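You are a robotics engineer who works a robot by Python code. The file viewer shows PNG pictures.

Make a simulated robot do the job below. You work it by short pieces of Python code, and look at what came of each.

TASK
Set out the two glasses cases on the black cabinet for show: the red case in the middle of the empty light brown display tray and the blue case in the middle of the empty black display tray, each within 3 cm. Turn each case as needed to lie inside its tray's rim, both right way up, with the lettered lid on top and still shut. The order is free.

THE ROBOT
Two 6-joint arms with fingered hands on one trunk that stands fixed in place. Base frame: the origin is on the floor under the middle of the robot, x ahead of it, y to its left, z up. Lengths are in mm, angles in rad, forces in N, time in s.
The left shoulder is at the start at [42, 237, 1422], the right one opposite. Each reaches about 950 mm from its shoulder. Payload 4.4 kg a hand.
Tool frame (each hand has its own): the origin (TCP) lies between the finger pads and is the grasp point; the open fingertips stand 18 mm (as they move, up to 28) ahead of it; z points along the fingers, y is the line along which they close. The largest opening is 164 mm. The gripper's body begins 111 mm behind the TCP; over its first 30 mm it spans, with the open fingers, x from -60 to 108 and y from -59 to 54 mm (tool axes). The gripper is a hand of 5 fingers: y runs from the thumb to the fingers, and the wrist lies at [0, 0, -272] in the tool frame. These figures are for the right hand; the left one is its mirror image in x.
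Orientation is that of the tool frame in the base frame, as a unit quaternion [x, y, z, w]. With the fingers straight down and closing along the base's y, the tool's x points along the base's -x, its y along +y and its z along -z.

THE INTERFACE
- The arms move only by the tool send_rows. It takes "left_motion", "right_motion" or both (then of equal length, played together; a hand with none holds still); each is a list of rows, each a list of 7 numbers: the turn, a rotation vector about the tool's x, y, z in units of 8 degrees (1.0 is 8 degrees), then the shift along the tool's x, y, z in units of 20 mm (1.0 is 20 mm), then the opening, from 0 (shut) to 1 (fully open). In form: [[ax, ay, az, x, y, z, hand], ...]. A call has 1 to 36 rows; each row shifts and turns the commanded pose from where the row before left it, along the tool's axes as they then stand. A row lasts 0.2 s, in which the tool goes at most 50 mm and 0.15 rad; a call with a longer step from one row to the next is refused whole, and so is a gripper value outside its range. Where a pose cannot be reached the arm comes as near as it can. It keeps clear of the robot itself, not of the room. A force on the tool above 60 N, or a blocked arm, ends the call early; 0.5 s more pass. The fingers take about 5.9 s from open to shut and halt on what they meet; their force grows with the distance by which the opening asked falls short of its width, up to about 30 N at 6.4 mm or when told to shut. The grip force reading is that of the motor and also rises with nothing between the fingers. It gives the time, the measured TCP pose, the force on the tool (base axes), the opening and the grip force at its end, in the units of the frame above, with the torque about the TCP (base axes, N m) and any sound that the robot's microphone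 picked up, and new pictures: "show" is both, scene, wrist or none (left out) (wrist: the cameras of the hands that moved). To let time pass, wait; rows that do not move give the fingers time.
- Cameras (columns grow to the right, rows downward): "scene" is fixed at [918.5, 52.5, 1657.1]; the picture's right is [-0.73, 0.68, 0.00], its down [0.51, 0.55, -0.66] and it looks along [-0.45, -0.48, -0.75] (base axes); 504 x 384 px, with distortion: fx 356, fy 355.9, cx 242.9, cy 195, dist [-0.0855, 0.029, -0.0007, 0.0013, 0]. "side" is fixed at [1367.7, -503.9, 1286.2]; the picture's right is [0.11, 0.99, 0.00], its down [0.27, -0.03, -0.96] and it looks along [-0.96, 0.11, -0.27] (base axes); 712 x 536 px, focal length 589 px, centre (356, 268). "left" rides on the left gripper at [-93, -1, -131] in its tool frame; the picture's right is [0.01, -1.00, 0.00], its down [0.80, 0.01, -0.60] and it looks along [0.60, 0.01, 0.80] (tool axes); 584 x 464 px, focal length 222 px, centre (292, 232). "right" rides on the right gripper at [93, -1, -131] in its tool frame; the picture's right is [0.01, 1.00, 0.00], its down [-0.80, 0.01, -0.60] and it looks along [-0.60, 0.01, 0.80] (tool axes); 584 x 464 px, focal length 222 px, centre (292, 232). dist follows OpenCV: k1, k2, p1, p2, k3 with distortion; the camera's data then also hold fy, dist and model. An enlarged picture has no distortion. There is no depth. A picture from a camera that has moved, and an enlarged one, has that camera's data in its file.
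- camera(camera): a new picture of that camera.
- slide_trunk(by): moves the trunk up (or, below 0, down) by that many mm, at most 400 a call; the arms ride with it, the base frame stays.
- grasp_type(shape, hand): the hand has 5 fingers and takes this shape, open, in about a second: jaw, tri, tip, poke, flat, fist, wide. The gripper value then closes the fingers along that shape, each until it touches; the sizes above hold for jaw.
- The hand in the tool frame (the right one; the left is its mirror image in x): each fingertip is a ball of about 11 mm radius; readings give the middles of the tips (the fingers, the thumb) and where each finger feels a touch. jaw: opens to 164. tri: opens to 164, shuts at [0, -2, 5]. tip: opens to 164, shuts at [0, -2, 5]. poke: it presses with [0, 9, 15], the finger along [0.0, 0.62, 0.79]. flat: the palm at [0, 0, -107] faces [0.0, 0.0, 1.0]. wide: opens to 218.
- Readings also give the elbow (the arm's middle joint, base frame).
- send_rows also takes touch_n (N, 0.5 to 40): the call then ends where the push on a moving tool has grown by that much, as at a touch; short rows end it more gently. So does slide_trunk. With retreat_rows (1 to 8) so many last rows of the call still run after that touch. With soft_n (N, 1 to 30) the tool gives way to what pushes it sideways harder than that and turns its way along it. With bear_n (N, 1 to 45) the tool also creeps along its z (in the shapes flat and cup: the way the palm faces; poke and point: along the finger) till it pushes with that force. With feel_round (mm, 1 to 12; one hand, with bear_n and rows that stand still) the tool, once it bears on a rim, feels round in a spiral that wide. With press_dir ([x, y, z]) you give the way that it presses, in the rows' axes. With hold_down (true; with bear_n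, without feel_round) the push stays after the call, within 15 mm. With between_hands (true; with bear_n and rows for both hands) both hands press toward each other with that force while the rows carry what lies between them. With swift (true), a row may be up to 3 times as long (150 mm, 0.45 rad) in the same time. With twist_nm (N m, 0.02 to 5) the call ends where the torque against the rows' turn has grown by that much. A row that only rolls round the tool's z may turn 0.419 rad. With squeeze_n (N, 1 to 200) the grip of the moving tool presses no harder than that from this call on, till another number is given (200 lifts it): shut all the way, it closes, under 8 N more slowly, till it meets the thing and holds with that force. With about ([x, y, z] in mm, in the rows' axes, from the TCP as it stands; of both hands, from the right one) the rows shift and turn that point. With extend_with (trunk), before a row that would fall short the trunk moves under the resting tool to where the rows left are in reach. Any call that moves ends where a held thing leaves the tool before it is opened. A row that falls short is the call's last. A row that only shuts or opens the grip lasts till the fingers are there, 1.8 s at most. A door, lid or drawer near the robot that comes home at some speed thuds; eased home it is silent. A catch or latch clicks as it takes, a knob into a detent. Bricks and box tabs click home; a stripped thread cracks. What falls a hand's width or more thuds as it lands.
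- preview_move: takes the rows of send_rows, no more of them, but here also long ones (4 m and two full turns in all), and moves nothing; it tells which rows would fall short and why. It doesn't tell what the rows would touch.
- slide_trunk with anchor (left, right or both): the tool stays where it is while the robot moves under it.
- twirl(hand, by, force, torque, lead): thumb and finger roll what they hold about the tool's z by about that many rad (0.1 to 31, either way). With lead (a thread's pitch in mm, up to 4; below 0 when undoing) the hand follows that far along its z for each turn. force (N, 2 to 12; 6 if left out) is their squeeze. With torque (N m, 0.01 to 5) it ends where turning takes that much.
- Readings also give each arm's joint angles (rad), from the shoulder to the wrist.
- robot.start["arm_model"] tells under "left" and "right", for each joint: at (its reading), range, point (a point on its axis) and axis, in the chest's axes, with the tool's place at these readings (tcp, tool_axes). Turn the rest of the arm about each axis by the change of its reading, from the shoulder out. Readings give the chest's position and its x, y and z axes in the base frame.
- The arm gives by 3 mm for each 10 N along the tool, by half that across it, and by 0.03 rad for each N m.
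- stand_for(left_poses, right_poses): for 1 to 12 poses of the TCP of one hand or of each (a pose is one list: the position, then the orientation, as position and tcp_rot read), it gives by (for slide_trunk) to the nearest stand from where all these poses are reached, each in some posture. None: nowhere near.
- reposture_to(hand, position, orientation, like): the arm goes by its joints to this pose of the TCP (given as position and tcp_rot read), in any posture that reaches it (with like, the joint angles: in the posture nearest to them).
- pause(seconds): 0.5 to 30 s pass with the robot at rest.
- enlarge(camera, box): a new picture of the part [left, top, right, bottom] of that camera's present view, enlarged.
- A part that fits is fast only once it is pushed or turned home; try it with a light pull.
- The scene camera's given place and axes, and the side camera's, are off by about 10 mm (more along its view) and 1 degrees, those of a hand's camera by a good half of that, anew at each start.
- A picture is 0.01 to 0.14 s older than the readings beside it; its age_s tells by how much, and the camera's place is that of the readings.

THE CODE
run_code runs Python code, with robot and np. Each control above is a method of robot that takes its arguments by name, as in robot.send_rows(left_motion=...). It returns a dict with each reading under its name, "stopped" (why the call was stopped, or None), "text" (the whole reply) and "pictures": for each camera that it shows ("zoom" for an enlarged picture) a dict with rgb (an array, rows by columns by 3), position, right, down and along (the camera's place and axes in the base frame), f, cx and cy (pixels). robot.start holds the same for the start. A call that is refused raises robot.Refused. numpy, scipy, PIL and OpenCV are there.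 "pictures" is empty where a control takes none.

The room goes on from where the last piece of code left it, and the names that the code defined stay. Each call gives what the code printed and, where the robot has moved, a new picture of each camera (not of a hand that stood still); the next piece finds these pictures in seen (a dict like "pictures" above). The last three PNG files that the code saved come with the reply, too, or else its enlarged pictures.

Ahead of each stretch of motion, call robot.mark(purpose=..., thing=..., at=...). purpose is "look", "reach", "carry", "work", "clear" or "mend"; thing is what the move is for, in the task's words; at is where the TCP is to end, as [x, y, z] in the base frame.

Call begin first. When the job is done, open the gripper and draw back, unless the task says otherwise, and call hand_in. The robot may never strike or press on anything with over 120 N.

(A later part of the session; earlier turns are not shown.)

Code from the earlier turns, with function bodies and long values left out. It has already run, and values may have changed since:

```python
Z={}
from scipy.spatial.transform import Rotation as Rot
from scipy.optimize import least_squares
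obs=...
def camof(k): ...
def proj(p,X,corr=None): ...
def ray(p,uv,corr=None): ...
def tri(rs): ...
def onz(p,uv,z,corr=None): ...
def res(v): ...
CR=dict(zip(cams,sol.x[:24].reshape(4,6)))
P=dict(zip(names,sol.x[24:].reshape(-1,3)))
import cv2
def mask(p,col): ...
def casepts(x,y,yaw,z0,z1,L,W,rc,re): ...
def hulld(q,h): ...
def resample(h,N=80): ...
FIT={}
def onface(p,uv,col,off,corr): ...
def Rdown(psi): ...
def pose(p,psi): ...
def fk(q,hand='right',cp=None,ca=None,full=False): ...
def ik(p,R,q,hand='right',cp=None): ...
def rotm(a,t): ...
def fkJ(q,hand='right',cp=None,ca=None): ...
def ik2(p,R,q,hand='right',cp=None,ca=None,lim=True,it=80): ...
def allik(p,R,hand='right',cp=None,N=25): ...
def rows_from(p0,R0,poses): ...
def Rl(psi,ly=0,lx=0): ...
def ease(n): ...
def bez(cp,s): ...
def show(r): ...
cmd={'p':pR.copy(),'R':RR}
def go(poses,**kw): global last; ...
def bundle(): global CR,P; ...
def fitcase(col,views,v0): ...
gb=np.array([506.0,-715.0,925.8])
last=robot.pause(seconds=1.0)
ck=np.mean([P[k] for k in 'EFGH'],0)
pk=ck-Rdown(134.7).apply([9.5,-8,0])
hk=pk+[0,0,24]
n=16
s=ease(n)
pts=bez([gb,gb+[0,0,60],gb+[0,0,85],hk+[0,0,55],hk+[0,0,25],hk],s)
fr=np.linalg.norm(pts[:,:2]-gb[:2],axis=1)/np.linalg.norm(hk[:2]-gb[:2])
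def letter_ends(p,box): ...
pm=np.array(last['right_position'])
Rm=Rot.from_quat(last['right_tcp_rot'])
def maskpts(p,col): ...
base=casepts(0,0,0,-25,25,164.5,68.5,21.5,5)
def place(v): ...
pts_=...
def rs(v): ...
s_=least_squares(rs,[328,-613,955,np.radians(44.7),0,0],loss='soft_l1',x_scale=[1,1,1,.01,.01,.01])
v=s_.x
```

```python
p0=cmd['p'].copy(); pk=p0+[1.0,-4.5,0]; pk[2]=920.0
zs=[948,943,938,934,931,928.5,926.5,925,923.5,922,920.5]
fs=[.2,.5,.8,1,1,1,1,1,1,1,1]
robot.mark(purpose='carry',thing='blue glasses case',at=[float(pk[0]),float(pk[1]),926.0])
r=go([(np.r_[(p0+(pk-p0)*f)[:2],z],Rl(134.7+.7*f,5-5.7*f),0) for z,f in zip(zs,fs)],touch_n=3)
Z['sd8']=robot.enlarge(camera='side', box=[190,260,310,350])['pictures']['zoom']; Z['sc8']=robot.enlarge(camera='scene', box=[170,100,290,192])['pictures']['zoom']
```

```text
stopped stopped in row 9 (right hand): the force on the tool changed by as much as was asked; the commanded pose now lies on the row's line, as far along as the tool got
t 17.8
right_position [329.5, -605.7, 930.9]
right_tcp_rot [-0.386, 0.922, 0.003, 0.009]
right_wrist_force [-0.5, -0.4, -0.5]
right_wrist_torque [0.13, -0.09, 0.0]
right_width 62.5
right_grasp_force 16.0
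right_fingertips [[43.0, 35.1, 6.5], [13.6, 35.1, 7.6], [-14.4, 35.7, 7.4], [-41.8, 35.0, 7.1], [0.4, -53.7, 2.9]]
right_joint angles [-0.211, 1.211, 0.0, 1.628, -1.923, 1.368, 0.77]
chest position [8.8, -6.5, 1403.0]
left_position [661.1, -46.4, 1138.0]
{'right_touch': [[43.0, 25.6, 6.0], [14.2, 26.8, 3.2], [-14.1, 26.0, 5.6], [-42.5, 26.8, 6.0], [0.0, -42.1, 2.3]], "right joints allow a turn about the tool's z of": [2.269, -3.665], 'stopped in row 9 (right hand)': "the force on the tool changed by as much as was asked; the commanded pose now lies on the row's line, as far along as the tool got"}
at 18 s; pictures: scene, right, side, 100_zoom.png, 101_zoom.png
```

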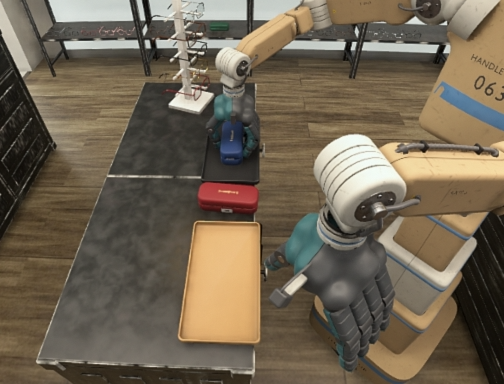

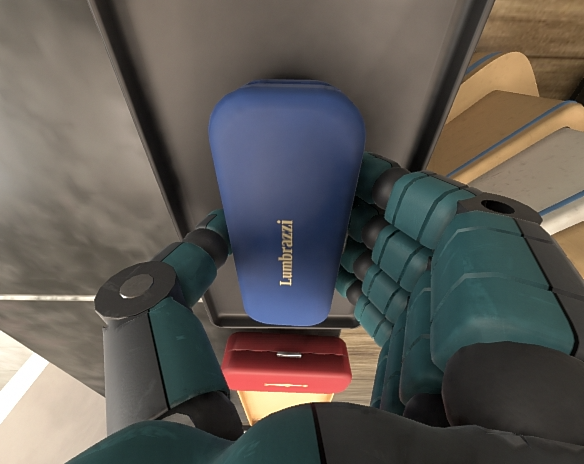

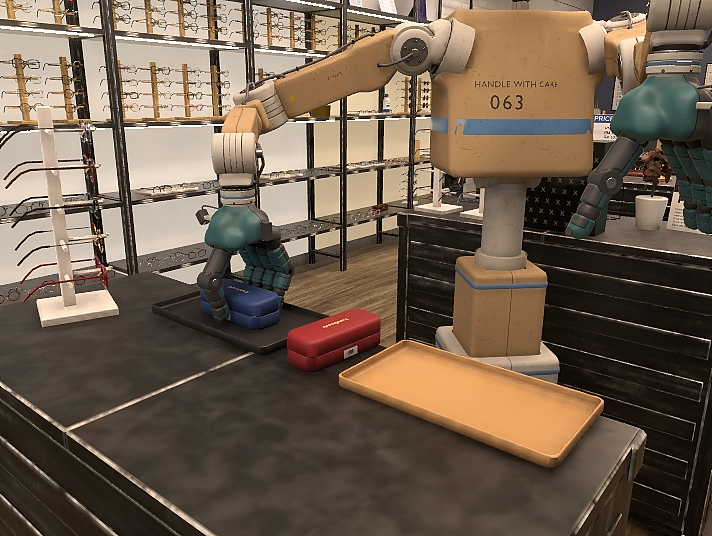

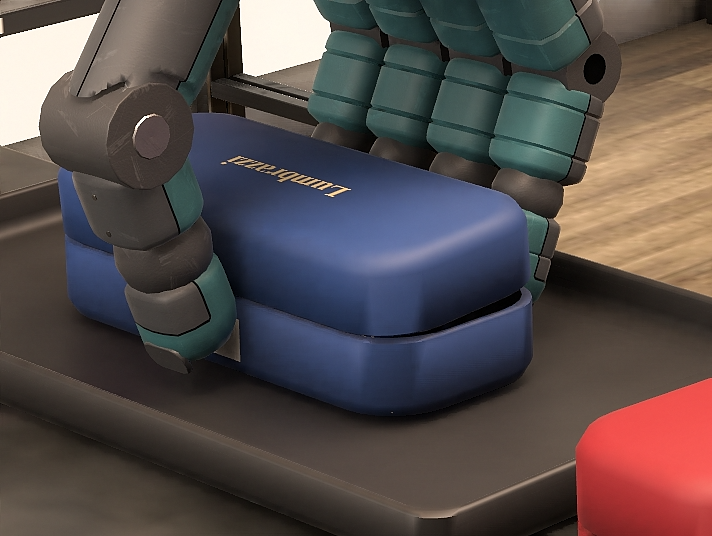

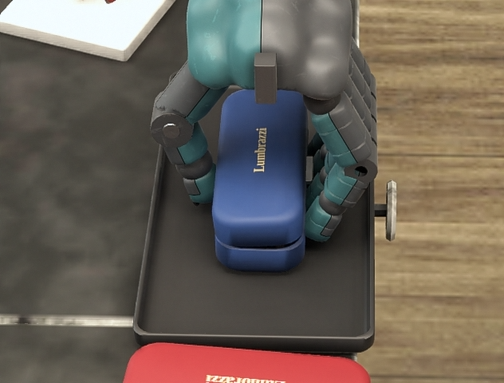

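```python
cmd['p']=np.r_[pk[:2],929.5]; cmd['R']=Rl(135.4,-.7)
robot.mark(purpose='clear',thing='blue glasses case',at=[float(v) for v in cmd['p']])
r=go([(cmd['p'],cmd['R'],92/164)])
Z['sd9']=robot.enlarge(camera='side', box=[190,260,310,350])['pictures']['zoom']; Z['sc9']=robot.enlarge(camera='scene', box=[170,100,290,192])['pictures']['zoom']; Z['r9']=robot.enlarge(camera='right', box=[200,290,380,433])['pictures']['zoom']
```

```text
stopped None
t 19.5
right_position [331.0, -606.9, 930.0]
right_tcp_rot [-0.385, 0.923, 0.003, 0.009]
right_wrist_force [0.5, 0.0, 0.6]
right_wrist_torque [-0.02, -0.01, -0.01]
right_width 92.5
right_grasp_force 0.1
right_fingertips [[42.1, 56.6, 6.9], [13.7, 57.5, 6.4], [-14.3, 57.0, 6.3], [-43.0, 56.8, 6.9], [-0.3, -61.4, 2.9]]
right_joint angles [-0.209, 1.208, 0.0, 1.628, -1.929, 1.37, 0.77]
chest position [8.8, -6.4, 1403.0]
left_position [661.2, -46.2, 1138.2]
{'left_mean force': [0.1, 0.1, 0.1], 'right_mean force': [-0.11, 0.16, 0.12], "right joints allow a turn about the tool's z of": [2.269, -3.665], 'heard': 'click'}
at 20 s; pictures: scene, right, side, 105_zoom.png, 106_zoom.png, 107_zoom.png
```

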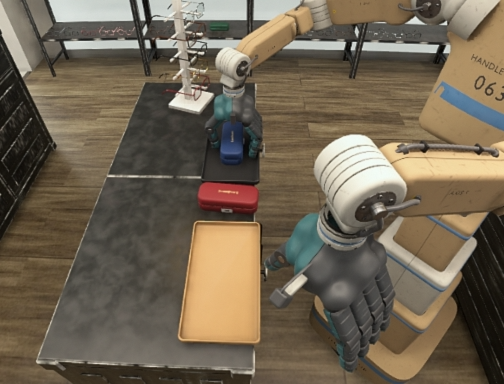

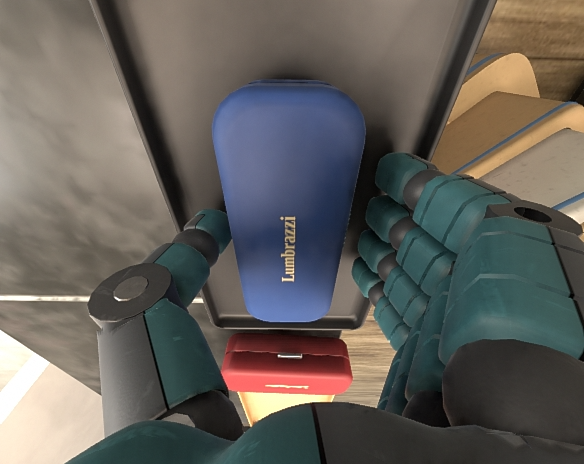

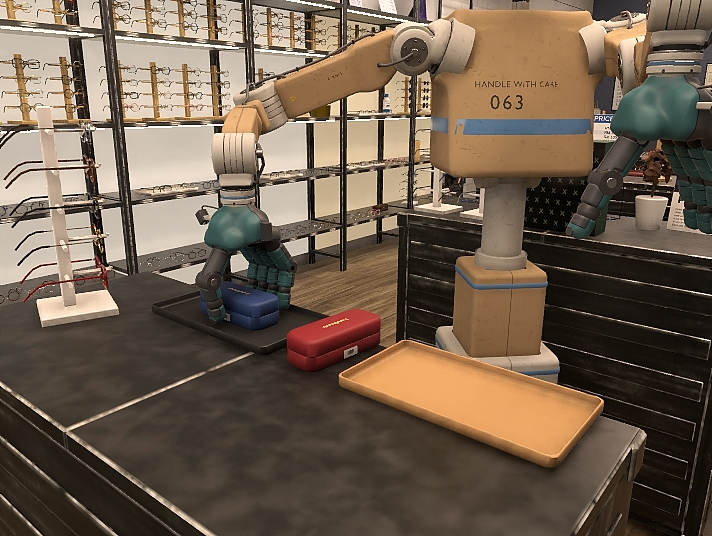

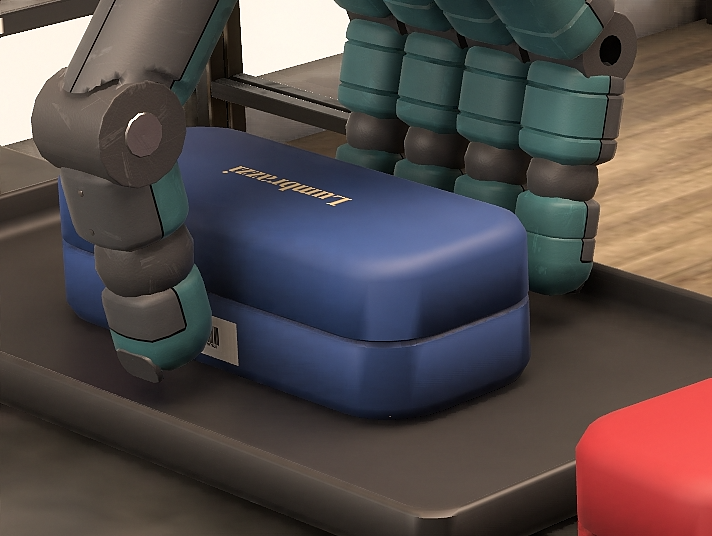

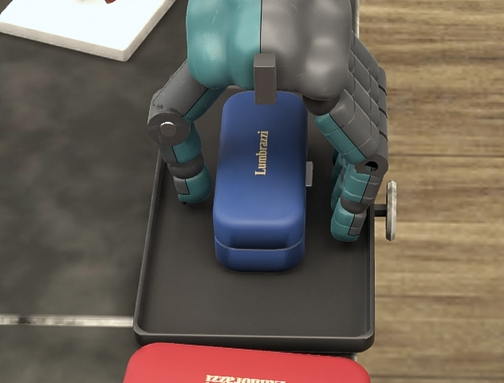

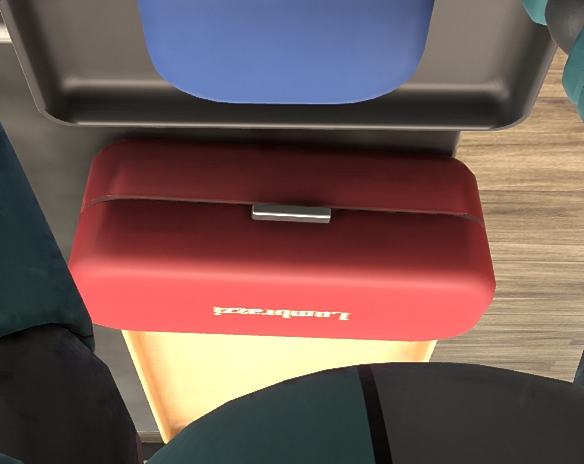

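```python
gr=np.r_[FIT['red'][:2],922.0]+Rdown(219.6).apply([0,2,0]); hr=gr+[0,0,60]
p0=cmd['p'].copy(); sh=Rdown(135).apply([0,-4,0])
n=22; s=ease(n)
pts=bez([p0,p0+sh+[0,0,70],p0+sh+[0,0,105],hr+[0,0,30],hr+[0,0,25],hr],s)
i0=int(np.argmax(pts[:,2]>980)); fr=np.r_[np.zeros(i0),ease(n-i0)]
print(np.c_[pts,fr*84.2],np.diff(fr).max()*84.2)
if np.diff(fr).max()*84.2>8.4:
    t=np.arange(1,n-i0+1)/(n-i0); fr=np.r_[np.zeros(i0),.7*ease(n-i0)+.3*t]
robot.mark(purpose='reach',thing='red glasses case',at=[float(v) for v in gr])
r=go([(pts[i],Rl(135.4+84.2*fr[i],-.7*(1-fr[i])),(92 if i<i0+2 else 85)/164) for i in range(n)])
print(hr)
Z['r10']=robot.enlarge(camera='right', box=[140,50,460,304])['pictures']['zoom']; Z['sd10']=robot.enlarge(camera='side', box=[250,270,420,400])['pictures']['zoom']; Z['sc10']=robot.enlarge(camera='scene', box=[170,150,290,242])['pictures']['zoom']
```

```text
[[ 333.48  -607.366  930.984    0.   ]
 [ 333.663 -607.533  935.404    0.   ]
 [ 334.026 -607.728  942.672    0.   ]
 [ 334.825 -607.663  952.621    0.   ]
 [ 336.783 -606.574  964.887    0.   ]
 [ 341.32  -602.976  978.371    0.   ]
 [ 349.657 -595.526  990.628    0.809]
 [ 361.188 -584.739  999.742    3.205]
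 [ 374.582 -571.958 1005.853    7.095]
 [ 388.965 -558.096 1009.713   12.331]
 [ 403.799 -543.72  1011.906   18.71 ]
 [ 418.678 -529.25  1012.817   25.989]
 [ 433.253 -515.045 1012.703   33.887]
 [ 447.201 -501.43  1011.738   42.1  ]
 [ 460.219 -488.71  1010.03    50.313]
 [ 472.014 -477.175 1007.62    58.211]
 [ 482.292 -467.119 1004.451   65.49 ]
 [ 490.687 -458.903 1000.273   71.869]
 [ 496.438 -453.272  994.499   77.105]
 [ 498.471 -451.282  987.902   80.995]
 [ 498.667 -451.089  983.486   83.391]
 [ 498.67  -451.086  982.      84.2  ]] 8.213302556879002
stopped None
t 24.4
right_position [495.0, -450.8, 985.3]
right_tcp_rot [0.905, -0.426, 0.0, -0.001]
right_wrist_force [-0.4, -0.4, 0.0]
right_wrist_torque [-0.02, -0.03, 0.0]
right_width 85.3
right_grasp_force 0.1
right_fingertips [[43.1, 54.5, 7.6], [13.9, 53.5, 6.9], [-14.6, 53.7, 6.9], [-42.6, 53.8, 7.0], [0.0, -57.1, 3.1]]
right_joint angles [0.365, 0.717, 0.0, 1.588, -2.403, 1.92, -0.567]
chest position [11.5, -5.1, 1402.8]
left_position [661.1, -45.3, 1138.7]
{"right joints allow a turn about the tool's z of": [3.491, -2.269]}
[ 498.67  -451.086  982.   ]
at 24 s; pictures: scene, right, side, 111_zoom.png, 112_zoom.png, 113_zoom.png
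```

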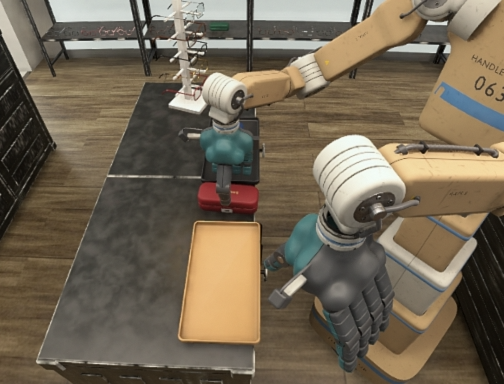

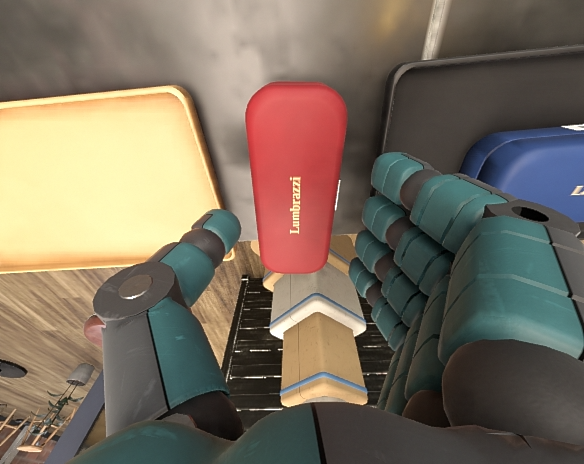

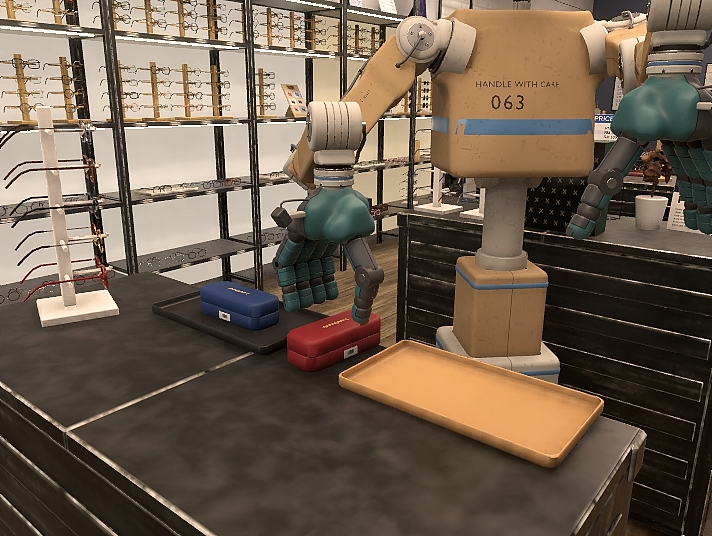

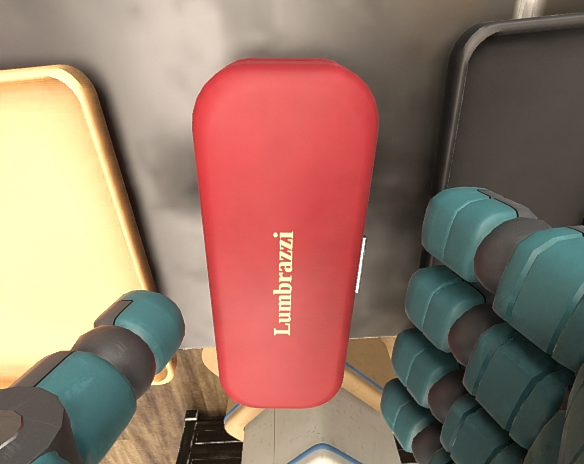

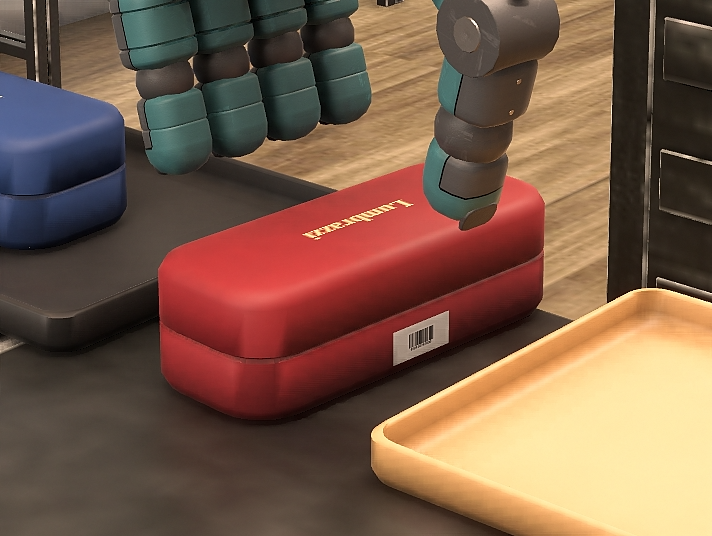

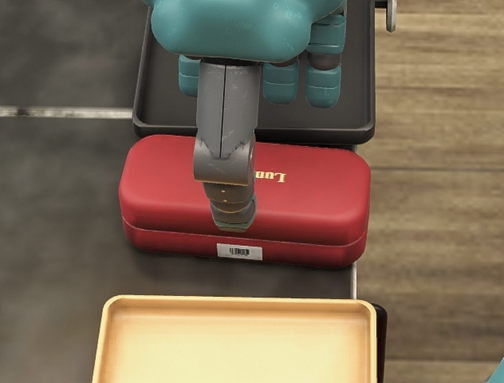

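```python
pm=np.array(last['right_position']); Rm=Rot.from_quat(last['right_tcp_rot'])
obs['red']['r10']=(284.5,283.5); obs['A']['r10']=(78,69); obs['E']['r10']=(466,29); obs['B']['r10']=(173,381)
bundle()
FIT['red']=fitcase('red',['sc1','sd2','r1','r10'],FIT['red'])
c=np.r_[FIT['red'][:2],0]; Rc=Rdown(np.degrees(FIT['red'][2])+90)
for nm,uv,z in [('lip',(366,238),930),('lip',(360,293),930),('black',(450,60),916),('black',(436,190),916),('brown',(97,95),916),('brown',(131,210),916),('brown',(153,285),916)]:
    print(nm,Rc.inv().apply(onz(Z['r10'],uv,z,CR['right'])-c))
print('tcp',Rc.inv().apply(pm-c), np.degrees((Rc.inv()*Rm).as_rotvec()))
print(Rc.inv().apply(pm+Rm.apply(last['right_fingertips'])-c))
```

```text
27.982243630636788 {'scene': array([-0.848, -1.737, -5.266, -0.015, -0.004, -0.007]), 'side': array([-3.204, -3.082, -5.484, -0.001,  0.009,  0.007]), 'right': array([-5.872, -1.343,  1.847, -0.002, -0.002,  0.001]), 'left': array([ 1.66 ,  1.101,  5.035,  0.   , -0.004,  0.003])}
A [ 613.8 -454.1  918.2] [0.8 0.7 2.1]
B [ 493.5 -334.9  918.4] [0.9 0.8 2.2]
C [ 716.4 -115.5  918.3] [1.5 1.4 2.2]
D [ 833.2 -232.3  918.2] [1.6 1.2 2.2]
E [ 502.8 -564.7  918.1] [0.7 0.7 2.1]
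F [ 385.3 -446.4  918.4] [0.8 0.9 2.2]
G [ 161.1 -666.7  918.4] [2.2 1.5 2.2]
H [ 280.  -785.6  918.4] [1.1 0.9 2.1]
red [ 498.6 -449.6  954.1] [0.7 0.6 2.1]
blue [ 508.6 -725.2  953.9] [1.1 1.  2.1]
redlab [ 524.4 -428.1  914.1] [1.2 1.1 2.4]
bluelab [ 541.8 -722.7  914. ] [1.9 1.4 2.4]
[ 664.22  -284.201  918.288] [ 332.284 -615.829  918.315]
red [ 499.197 -450.122    2.265  904.246  952.593  162.645   67.344   19.907    1.669] 129.79774041744918 0.6995651666312028
lip [  10.832   40.088 -930.   ]
lip [ -19.806   41.276 -930.   ]
black [  81.284   66.405 -916.   ]
black [  29.56    73.423 -916.   ]
brown [  67.429  -79.125 -916.   ]
brown [  18.043  -74.91  -916.   ]
brown [ -24.516  -71.375 -916.   ]
tcp [  -2.165    3.659 -985.3  ] [ 0.104 -0.049  0.212]
[[  40.726   58.304 -977.565]
 [  11.531   57.197 -978.291]
 [ -16.97    57.292 -978.315]
 [ -44.97    57.288 -978.239]
 [  -1.956  -53.446 -982.303]]
at 24 s; pictures: none, as the robot has not moved
```

```python
p0=cmd['p'].copy(); gr=p0+[.5,.7,-61]
n=8; s=ease(n)
robot.mark(purpose='reach',thing='red glasses case',at=[496.,-450.,922.5])
r=go([(p0+(gr-p0)*s[i],Rl(219.7),84/164) for i in range(n)],touch_n=4)
pm=np.array(last['right_position']); Rm=Rot.from_quat(last['right_tcp_rot'])
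print('tcp',Rc.inv().apply(pm-c), np.degrees((Rc.inv()*Rm).as_rotvec()))
print(Rc.inv().apply(pm+Rm.apply(last['right_fingertips'])-c))
Z['r11']=robot.enlarge(camera='right', box=[100,50,480,352])['pictures']['zoom']; Z['sd11']=robot.enlarge(camera='side', box=[265,290,395,388])['pictures']['zoom']
```

```text
stopped None
t 27.5
right_position [495.8, -449.4, 922.1]
right_tcp_rot [0.905, -0.426, 0.0, -0.001]
right_wrist_force [0.1, 0.5, 0.4]
right_wrist_torque [-0.03, 0.01, -0.01]
right_width 84.7
right_grasp_force 0.0
right_fingertips [[43.1, 54.5, 7.6], [13.9, 53.5, 6.9], [-14.6, 53.7, 6.9], [-42.6, 53.8, 7.0], [0.0, -57.1, 3.1]]
right_joint angles [0.326, 0.634, 0.0, 1.485, -2.508, 1.803, -0.644]
chest position [11.5, -4.9, 1402.8]
left_position [661.0, -45.3, 1138.6]
{"right joints allow a turn about the tool's z of": [3.665, -2.269]}
tcp [  -2.729    2.148 -922.1  ] [ 0.104 -0.049  0.212]
[[  40.162   56.794 -914.365]
 [  10.967   55.687 -915.091]
 [ -17.534   55.781 -915.115]
 [ -45.534   55.777 -915.039]
 [  -2.52   -54.957 -919.103]]
at 28 s; pictures: scene, right, side, 117_zoom.png, 118_zoom.png
```

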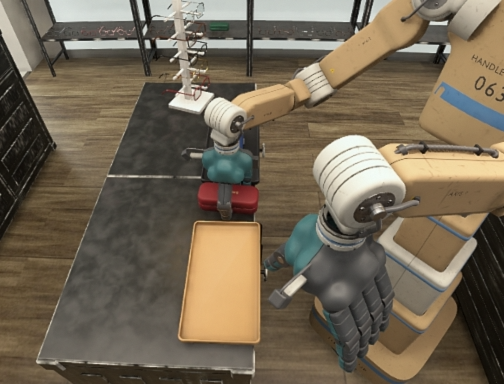

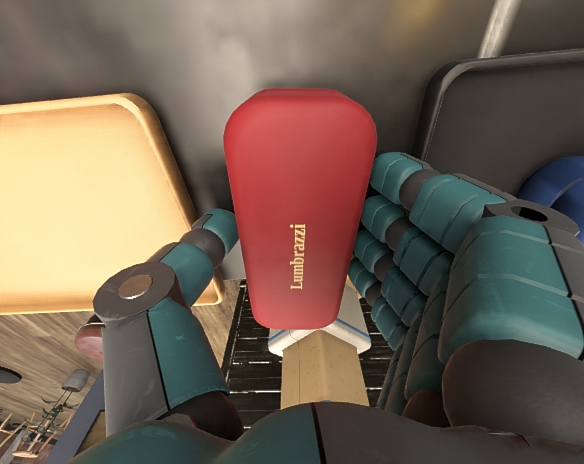

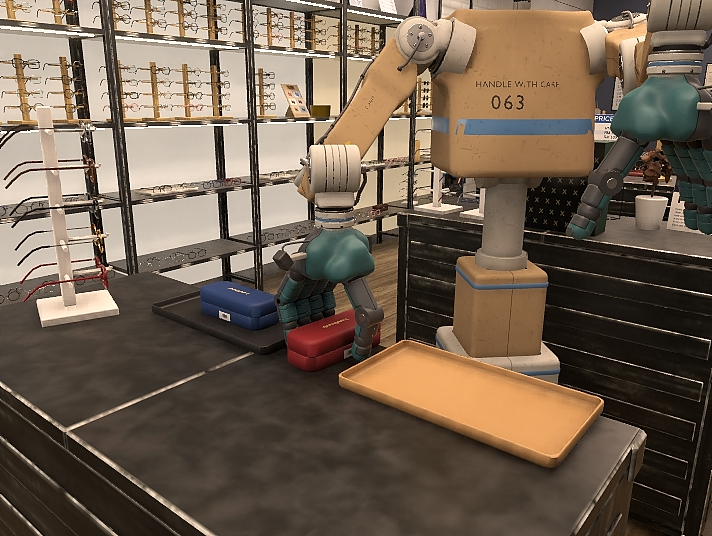

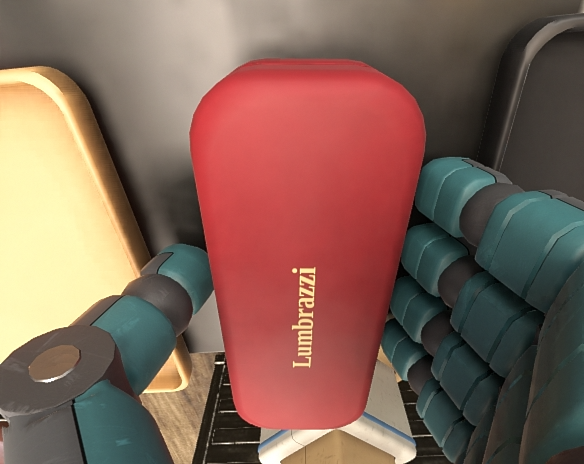

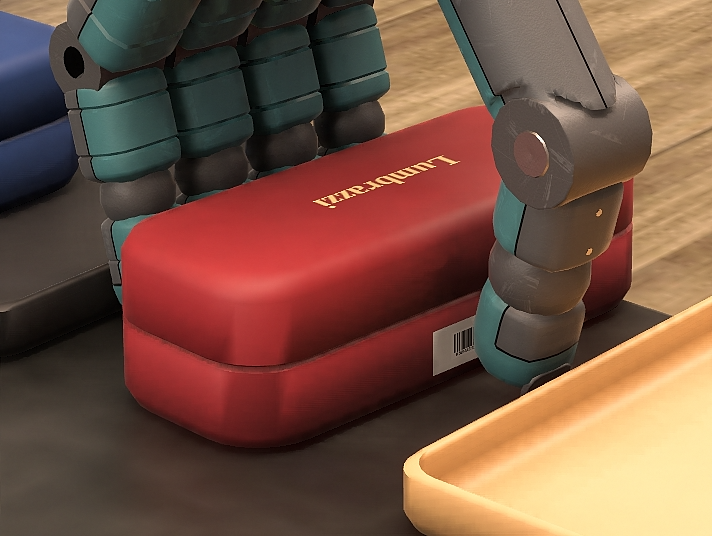

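```python
robot.mark(purpose='reach',thing='red glasses case',at=[496.,-450.,922.])
r=go([(cmd['p'],cmd['R'],0)]*2,squeeze_n=16)
Z['sd11']=robot.enlarge(camera='side', box=[265,290,395,388])['pictures']['zoom']; Z['sc11']=robot.enlarge(camera='scene', box=[185,165,275,234])['pictures']['zoom']
```

```text
stopped None
t 29.9
right_position [495.9, -449.5, 921.8]
right_tcp_rot [0.904, -0.427, 0.0, -0.001]
right_wrist_force [0.7, -0.1, -0.4]
right_wrist_torque [-0.03, -0.01, 0.02]
right_width 63.7
right_grasp_force 16.4
right_fingertips [[43.1, 40.1, 6.1], [14.4, 40.1, 6.3], [-14.6, 41.3, 5.9], [-43.4, 39.6, 6.3], [0.5, -49.0, 3.9]]
right_joint angles [0.326, 0.634, 0.0, 1.485, -2.508, 1.803, -0.644]
chest position [11.7, -5.1, 1402.8]
left_position [661.0, -45.3, 1138.9]
{'left_mean force': [0.04, -0.19, -0.18], 'right_mean force': [-0.06, -0.09, -0.21], 'right_touch': [[42.7, 30.5, 6.9], [13.1, 32.6, -0.1], [-14.0, 33.1, 1.1], [-43.1, 31.2, 5.9], [0.0, -36.5, 3.3]], "right joints allow a turn about the tool's z of": [3.665, -2.269]}
at 30 s; pictures: scene, right, side, 122_zoom.png, 123_zoom.png
```

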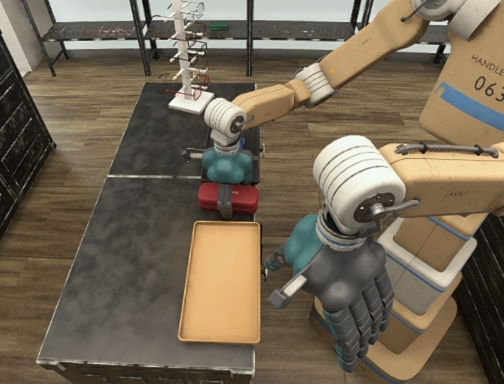

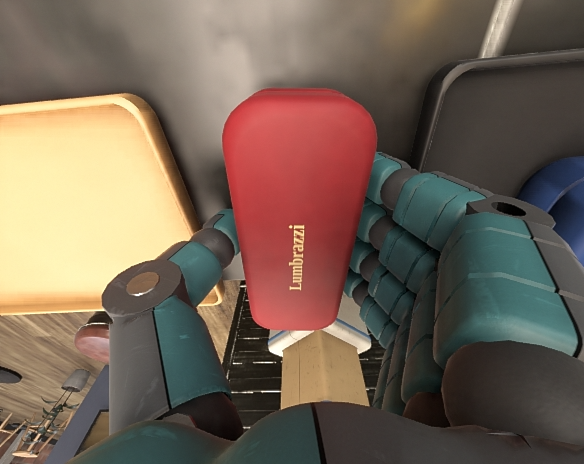

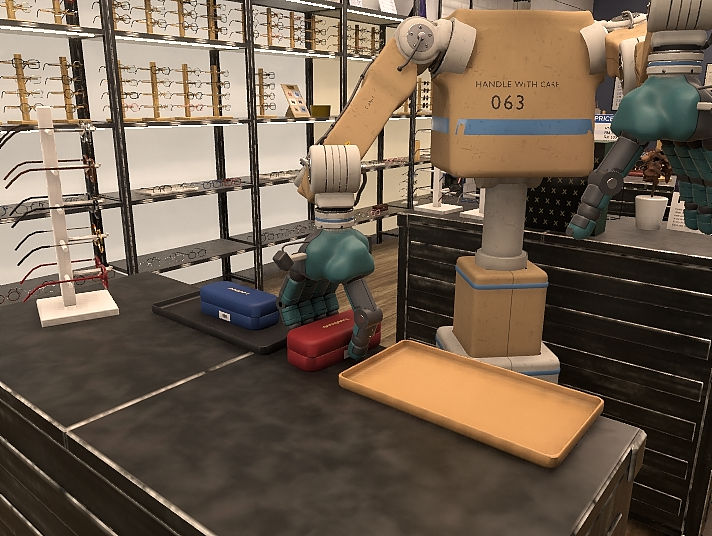

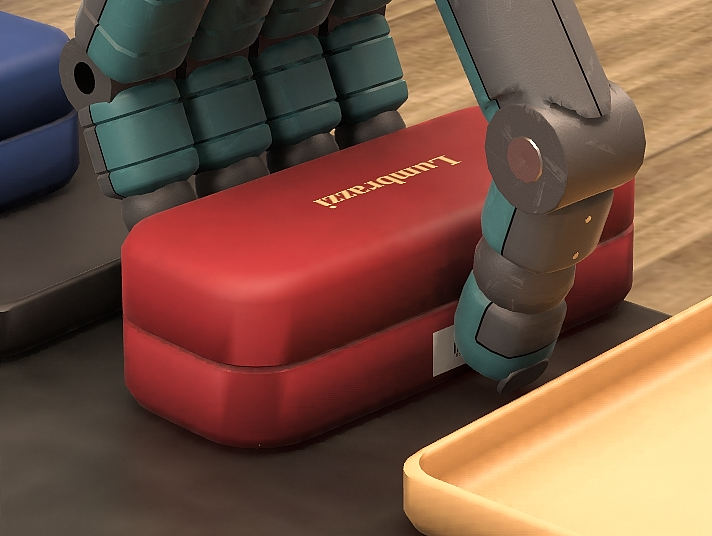

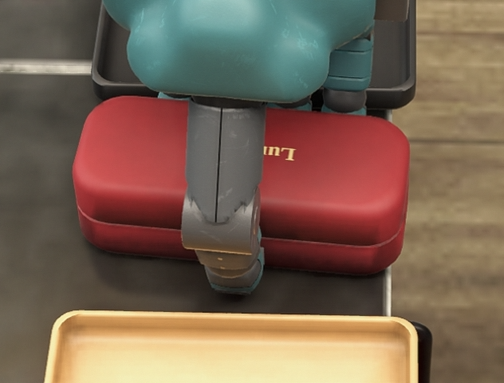

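```python
cb=np.array([665.,-284,0]); off=np.array([2.5,-.5,-.5])
pbm=cb-Rdown(134.8).apply([2.7,-2.7,0]); pbm[2]=925.5
pb=pbm+off; hbt=pb+[0,0,18]; p0=cmd['p'].copy()
n=22; s=ease(n)
pts=bez([p0,p0+[0,0,55],p0+[0,0,80],hbt+[0,0,50],hbt+[0,0,25],hbt],s)
i0=int(np.argmax(pts[:,2]>950)); t=np.arange(1,n-i0+1)/(n-i0); fr=np.r_[np.zeros(i0),ease(n-i0)]
print(np.c_[pts,fr*85][:9],np.diff(fr).max()*85)
poses=[(pts[i],Rl(219.7-84.7*fr[i]),0) for i in range(n)]
pv=robot.preview_move(right_motion=rows_from(cmd['p'],cmd['R'],poses+[(pb-[0,0,5],Rl(135),0),(pb+[0,0,90],Rl(135),.56)])); print(pv['text'])
if 'every row is in reach' in pv['text']:
    robot.mark(purpose='carry',thing='red glasses case',at=[float(v) for v in pbm])
    r=go(poses); print(pbm)
    Z['sd12']=robot.enlarge(camera='side', box=[330,290,610,480])['pictures']['zoom']; Z['sc12']=robot.enlarge(camera='scene', box=[140,200,310,350])['pictures']['zoom']; Z['r12']=robot.enlarge(camera='right', box=[100,50,480,352])['pictures']['zoom']
```

```text
[[ 499.171 -450.386  922.495    0.   ]
 [ 499.188 -450.368  926.95     0.   ]
 [ 499.378 -450.176  934.268    0.   ]
 [ 500.382 -449.164  944.199    0.   ]
 [ 503.779 -445.74   955.729    0.646]
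 [ 511.049 -438.411  966.234    2.563]
 [ 521.514 -427.862  973.931    5.694]
 [ 533.927 -415.349  979.139    9.943]
 [ 547.548 -401.618  982.493   15.182]] 7.380047550844543
every row is in reach
right fingertips at the last pose, as now bent (base frame): [[605.0, -283.0, 1012.0], [626.0, -262.0, 1012.0], [645.0, -242.0, 1012.0], [666.0, -222.0, 1013.0], [699.0, -315.0, 1016.0]]
stopped None
t 34.6
right_position [663.9, -281.8, 945.8]
right_tcp_rot [-0.382, 0.924, 0.001, 0.002]
right_wrist_force [0.5, 0.1, -0.8]
right_wrist_torque [-0.03, -0.01, 0.03]
right_width 63.4
right_grasp_force 16.2
right_fingertips [[43.1, 40.1, 6.1], [14.4, 40.1, 6.3], [-14.1, 40.1, 6.2], [-43.4, 39.6, 6.3], [0.5, -49.0, 3.9]]
right_joint angles [0.867, 0.271, 0.0, 0.848, -2.859, 1.691, 0.848]
chest position [13.0, -3.6, 1403.4]
left_position [661.0, -45.7, 1138.7]
{'right_touch': [[41.9, 30.6, 5.4], [13.3, 33.7, 0.7], [-14.6, 33.2, 2.6], [-43.1, 30.9, 5.7], [0.4, -36.7, 3.0]], "right joints allow a turn about the tool's z of": [2.094, -3.84]}
[ 665.013 -280.182  925.5  ]
at 35 s; pictures: scene, right, side, 128_zoom.png, 129_zoom.png, 130_zoom.png
```

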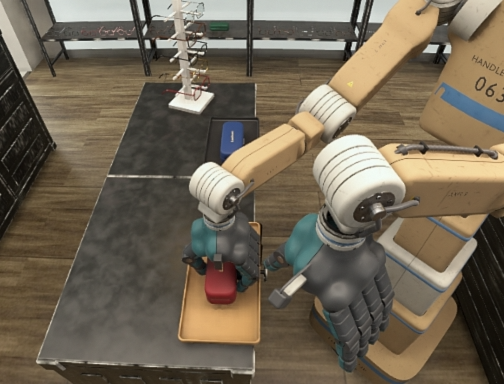

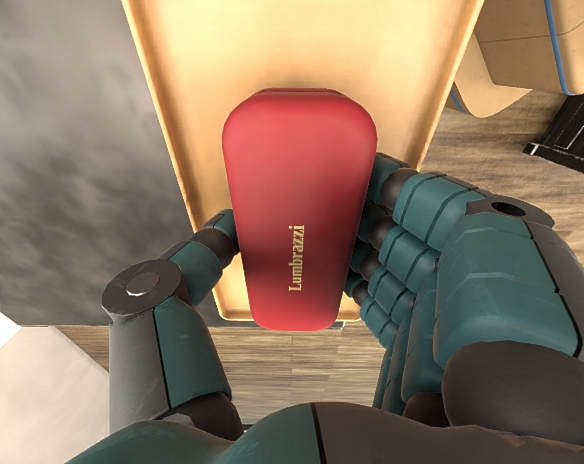

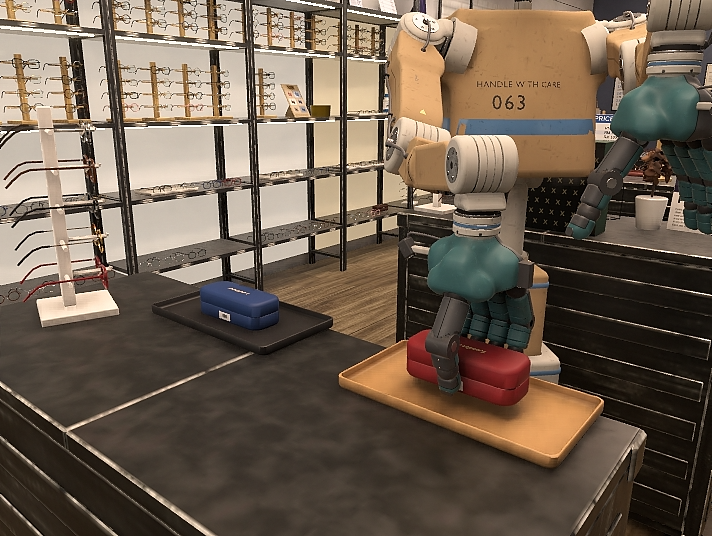

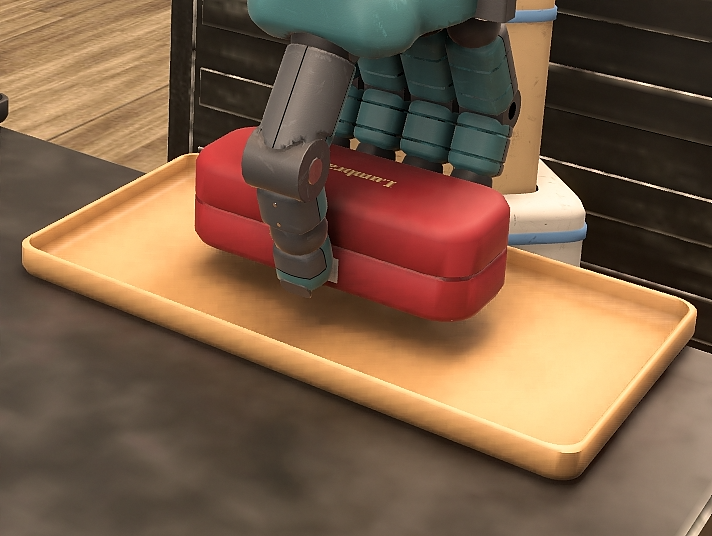

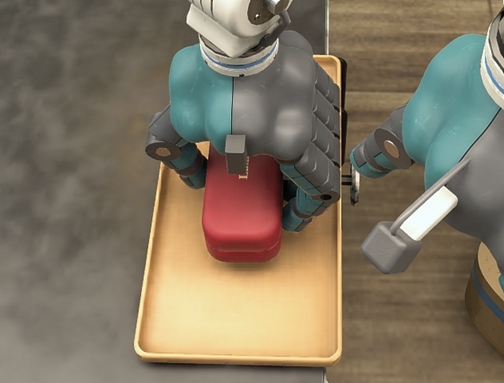

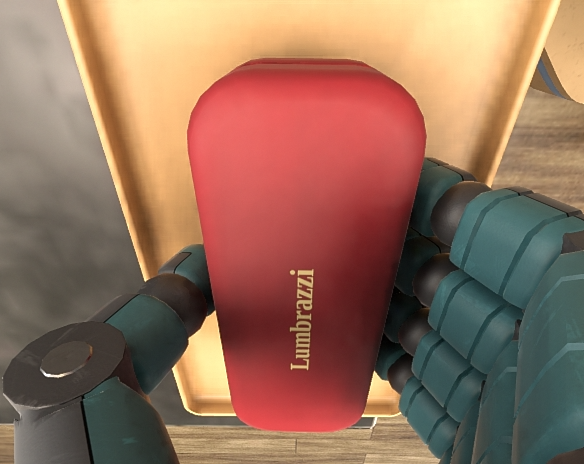

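```python
zs=[939,934.5,931,928.5,926.5,925,923.5,922,920.5,919]
robot.mark(purpose='carry',thing='red glasses case',at=[float(v) for v in pbm])
r=go([(np.r_[pb[:2],z],Rl(135),0) for z in zs],touch_n=3)
Z['sd13']=robot.enlarge(camera='side', box=[390,320,550,440])['pictures']['zoom']
```

```text
stopped stopped in row 10 (right hand): the force on the tool changed by as much as was asked; the commanded pose now lies on the row's line, as far along as the tool got
t 37.2
right_position [665.3, -280.9, 926.1]
right_tcp_rot [-0.383, 0.924, 0.001, 0.001]
right_wrist_force [0.0, 0.8, 0.4]
right_wrist_torque [-0.03, -0.02, 0.01]
right_width 63.7
right_grasp_force 16.2
right_fingertips [[43.1, 40.1, 6.1], [14.4, 40.1, 6.3], [-14.1, 40.1, 6.2], [-43.4, 39.6, 6.3], [0.0, -47.7, 2.8]]
right_joint angles [0.871, 0.262, 0.0, 0.784, -2.868, 1.63, 0.836]
chest position [12.9, -3.4, 1403.4]
left_position [660.0, -46.8, 1138.4]
{'right_touch': [[42.9, 31.2, 6.4], [13.8, 32.9, 2.5], [-14.0, 33.5, 2.8], [-43.1, 30.5, 5.3], [0.9, -37.0, 3.1]], "right joints allow a turn about the tool's z of": [2.094, -3.84], 'stopped in row 10 (right hand)': "the force on the tool changed by as much as was asked; the commanded pose now lies on the row's line, as far along as the tool got"}
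at 37 s; pictures: scene, right, side, 134_zoom.png
```

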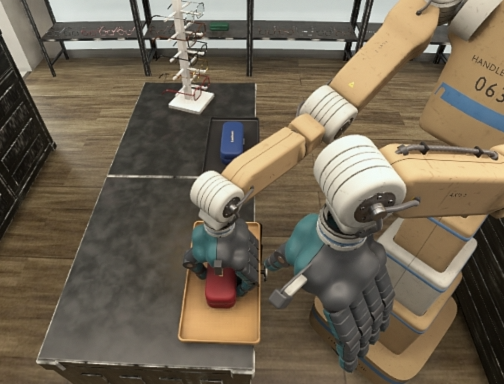

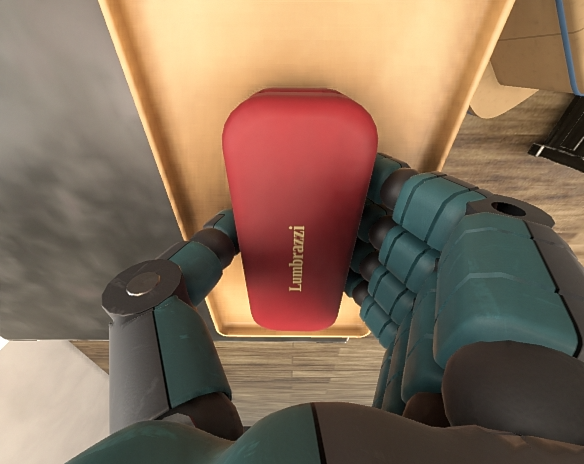

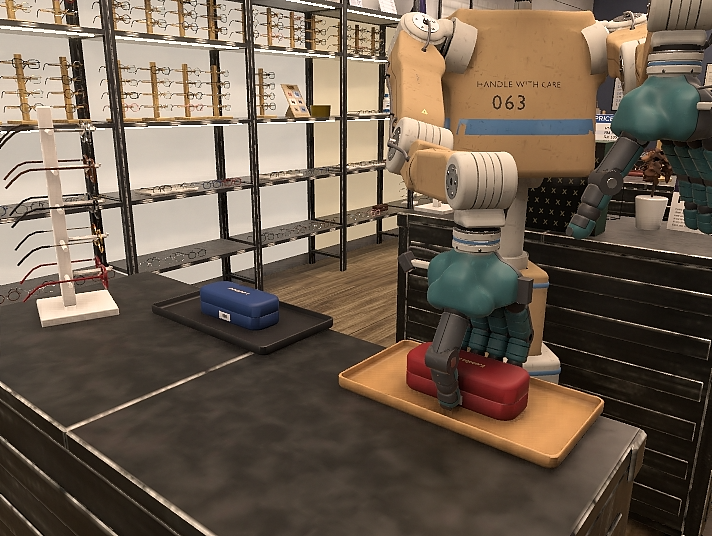

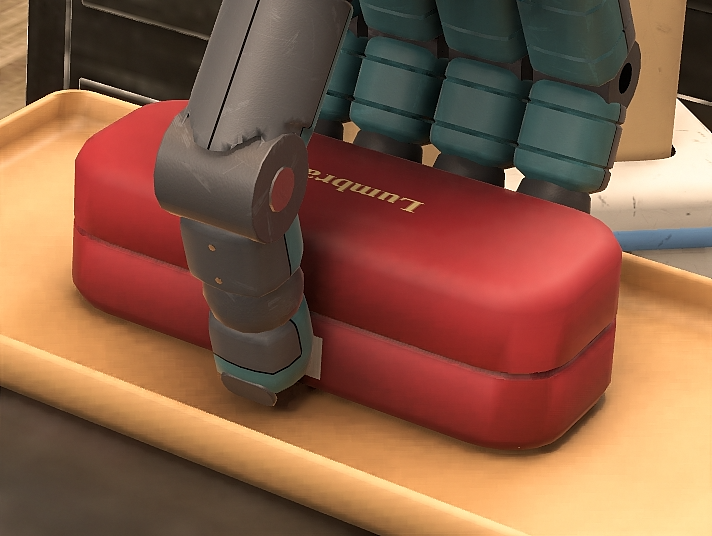

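```python
p0=cmd['p'].copy(); R0=cmd['R']; pe=np.array([590.,-380,1090])
robot.mark(purpose='clear',thing='red glasses case',at=[float(v) for v in pe])
r=go([(p0,R0,94/164)])
if r and r['right_width']>90:
    n=13; s=ease(n); pts=bez([p0,p0+[0,0,70],p0+[0,0,110],p0+[0,0,130],pe],s)
    fr=np.clip((pts[:,2]-985)/(pe[2]-985),0,1)
    r=go([(pts[i],Rot.from_euler('y',-15*fr[i],degrees=True)*R0,94/164) for i in range(n)])
Z['sdF1']=robot.enlarge(camera='side', box=[330,290,610,480])['pictures']['zoom']; Z['sdF2']=robot.enlarge(camera='side', box=[135,245,355,385])['pictures']['zoom']; Z['scF']=robot.enlarge(camera='scene', box=[130,105,330,355])['pictures']['zoom']
```

```text
stopped None
t 38.6
right_position [665.1, -281.1, 926.0]
right_tcp_rot [-0.383, 0.924, 0.0, 0.002]
right_wrist_force [0.1, 0.5, 0.0]
right_wrist_torque [0.0, -0.02, 0.0]
right_width 93.1
right_grasp_force 0.0
right_fingertips [[42.8, 58.3, 6.9], [14.3, 58.2, 7.2], [-13.6, 58.0, 8.0], [-42.9, 58.5, 6.9], [-0.4, -61.1, 3.5]]
right_joint angles [0.871, 0.262, 0.0, 0.782, -2.866, 1.63, 0.834]
chest position [12.9, -3.4, 1403.4]
left_position [659.8, -47.2, 1138.4]
{'left_mean force': [0.12, 0.14, -0.06], 'right_mean force': [0.2, 0.13, 0.05], "right joints allow a turn about the tool's z of": [2.094, -3.84]}
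stopped None
t 41.7
right_position [588.6, -380.0, 1089.9]
right_tcp_rot [-0.38, 0.916, -0.049, 0.12]
right_wrist_force [-0.7, -0.1, -0.1]
right_wrist_torque [0.02, -0.01, -0.02]
right_width 93.2
right_grasp_force 0.1
right_fingertips [[42.8, 58.3, 6.9], [14.3, 58.2, 7.2], [-13.6, 58.0, 8.0], [-42.9, 58.5, 6.9], [-0.4, -61.1, 3.5]]
right_joint angles [0.559, 0.641, 0.0, 1.691, -2.478, 1.934, 1.023]
chest position [11.2, -3.7, 1403.1]
left_position [659.6, -46.8, 1138.4]
{"right joints allow a turn about the tool's z of": [1.92, -4.014]}
at 42 s; pictures: scene, right, side, 140_zoom.png, 141_zoom.png, 142_zoom.png
```

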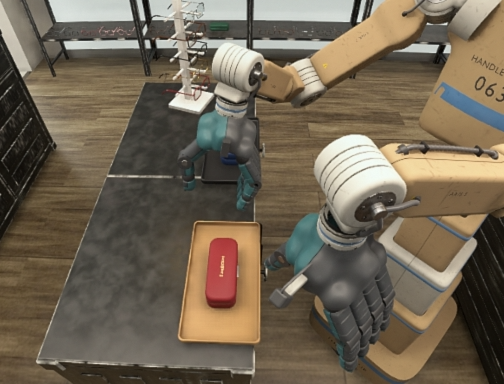

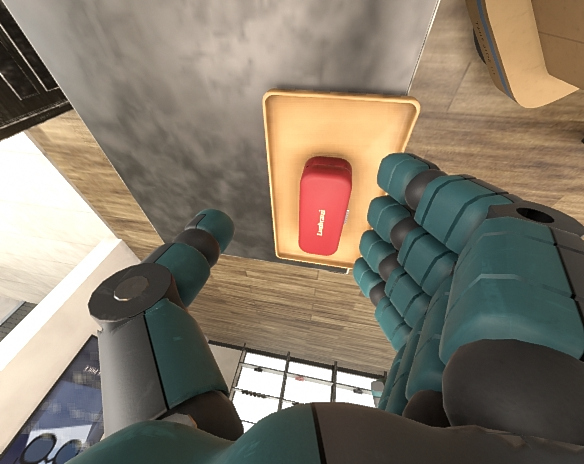

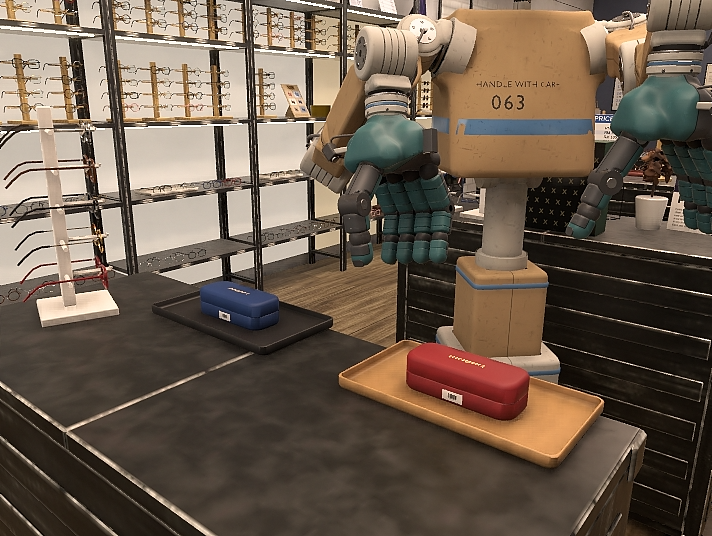

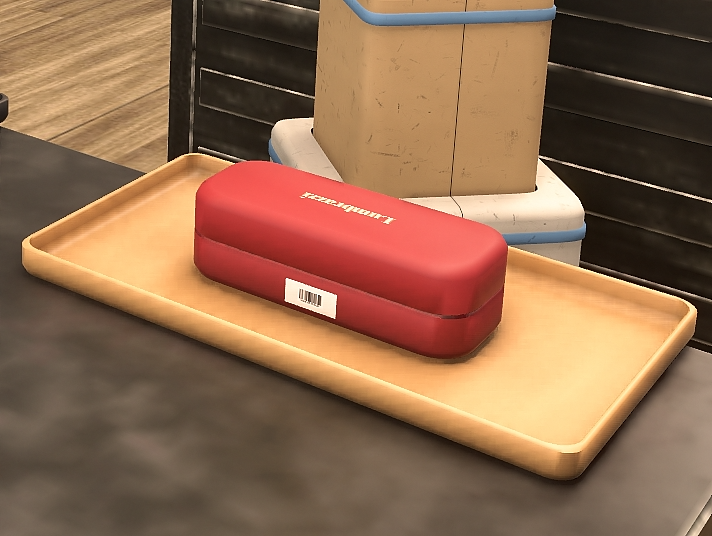

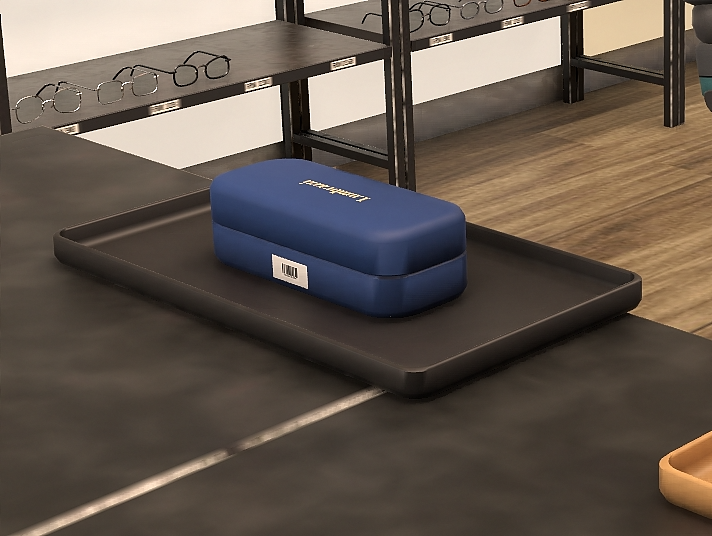

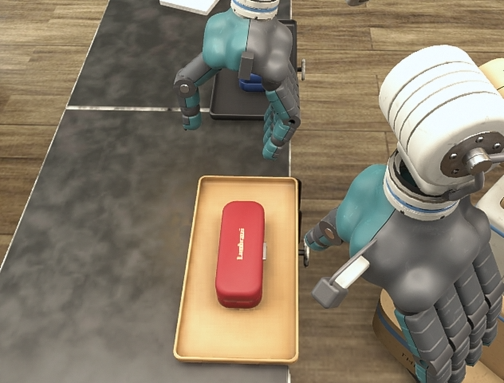

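```python
Xr=tri([ray(Z['sdF1'],(348,209),CR['side']),ray(Z['scF'],(241,244),CR['scene'])])
Xb=tri([ray(Z['sdF2'],(335,191),CR['side']),ray(Z['sc9'],(261,153),CR['scene'])])
tb_=np.mean([onz(Z['sdF1'],u,918.3,CR['side']) for u in [(23,241),(193,154),(695,305),(573,452)]],0)
tk_=np.mean([onz(Z['sdF2'],u,918.3,CR['side']) for u in [(54,236),(641,277)]],0)
print('red',Xr,tb_,np.linalg.norm((Xr-tb_)[:2])); print('blue',Xb,tk_,np.linalg.norm((Xb-tk_)[:2]))
robot.enlarge(camera='side', box=[400,330,540,435]); robot.enlarge(camera='side', box=[180,262,300,352]); robot.enlarge(camera='right', box=[255,140,400,270])
```

```text
red [ 665.076 -285.169  956.351] [ 663.895 -283.753  918.3  ] 1.843724530462215
blue [ 333.047 -615.976  957.667] [ 332.14 -615.5   918.3 ] 1.0246956773868146
at 42 s; pictures: 144_zoom.png, 145_zoom.png, 146_zoom.png
```

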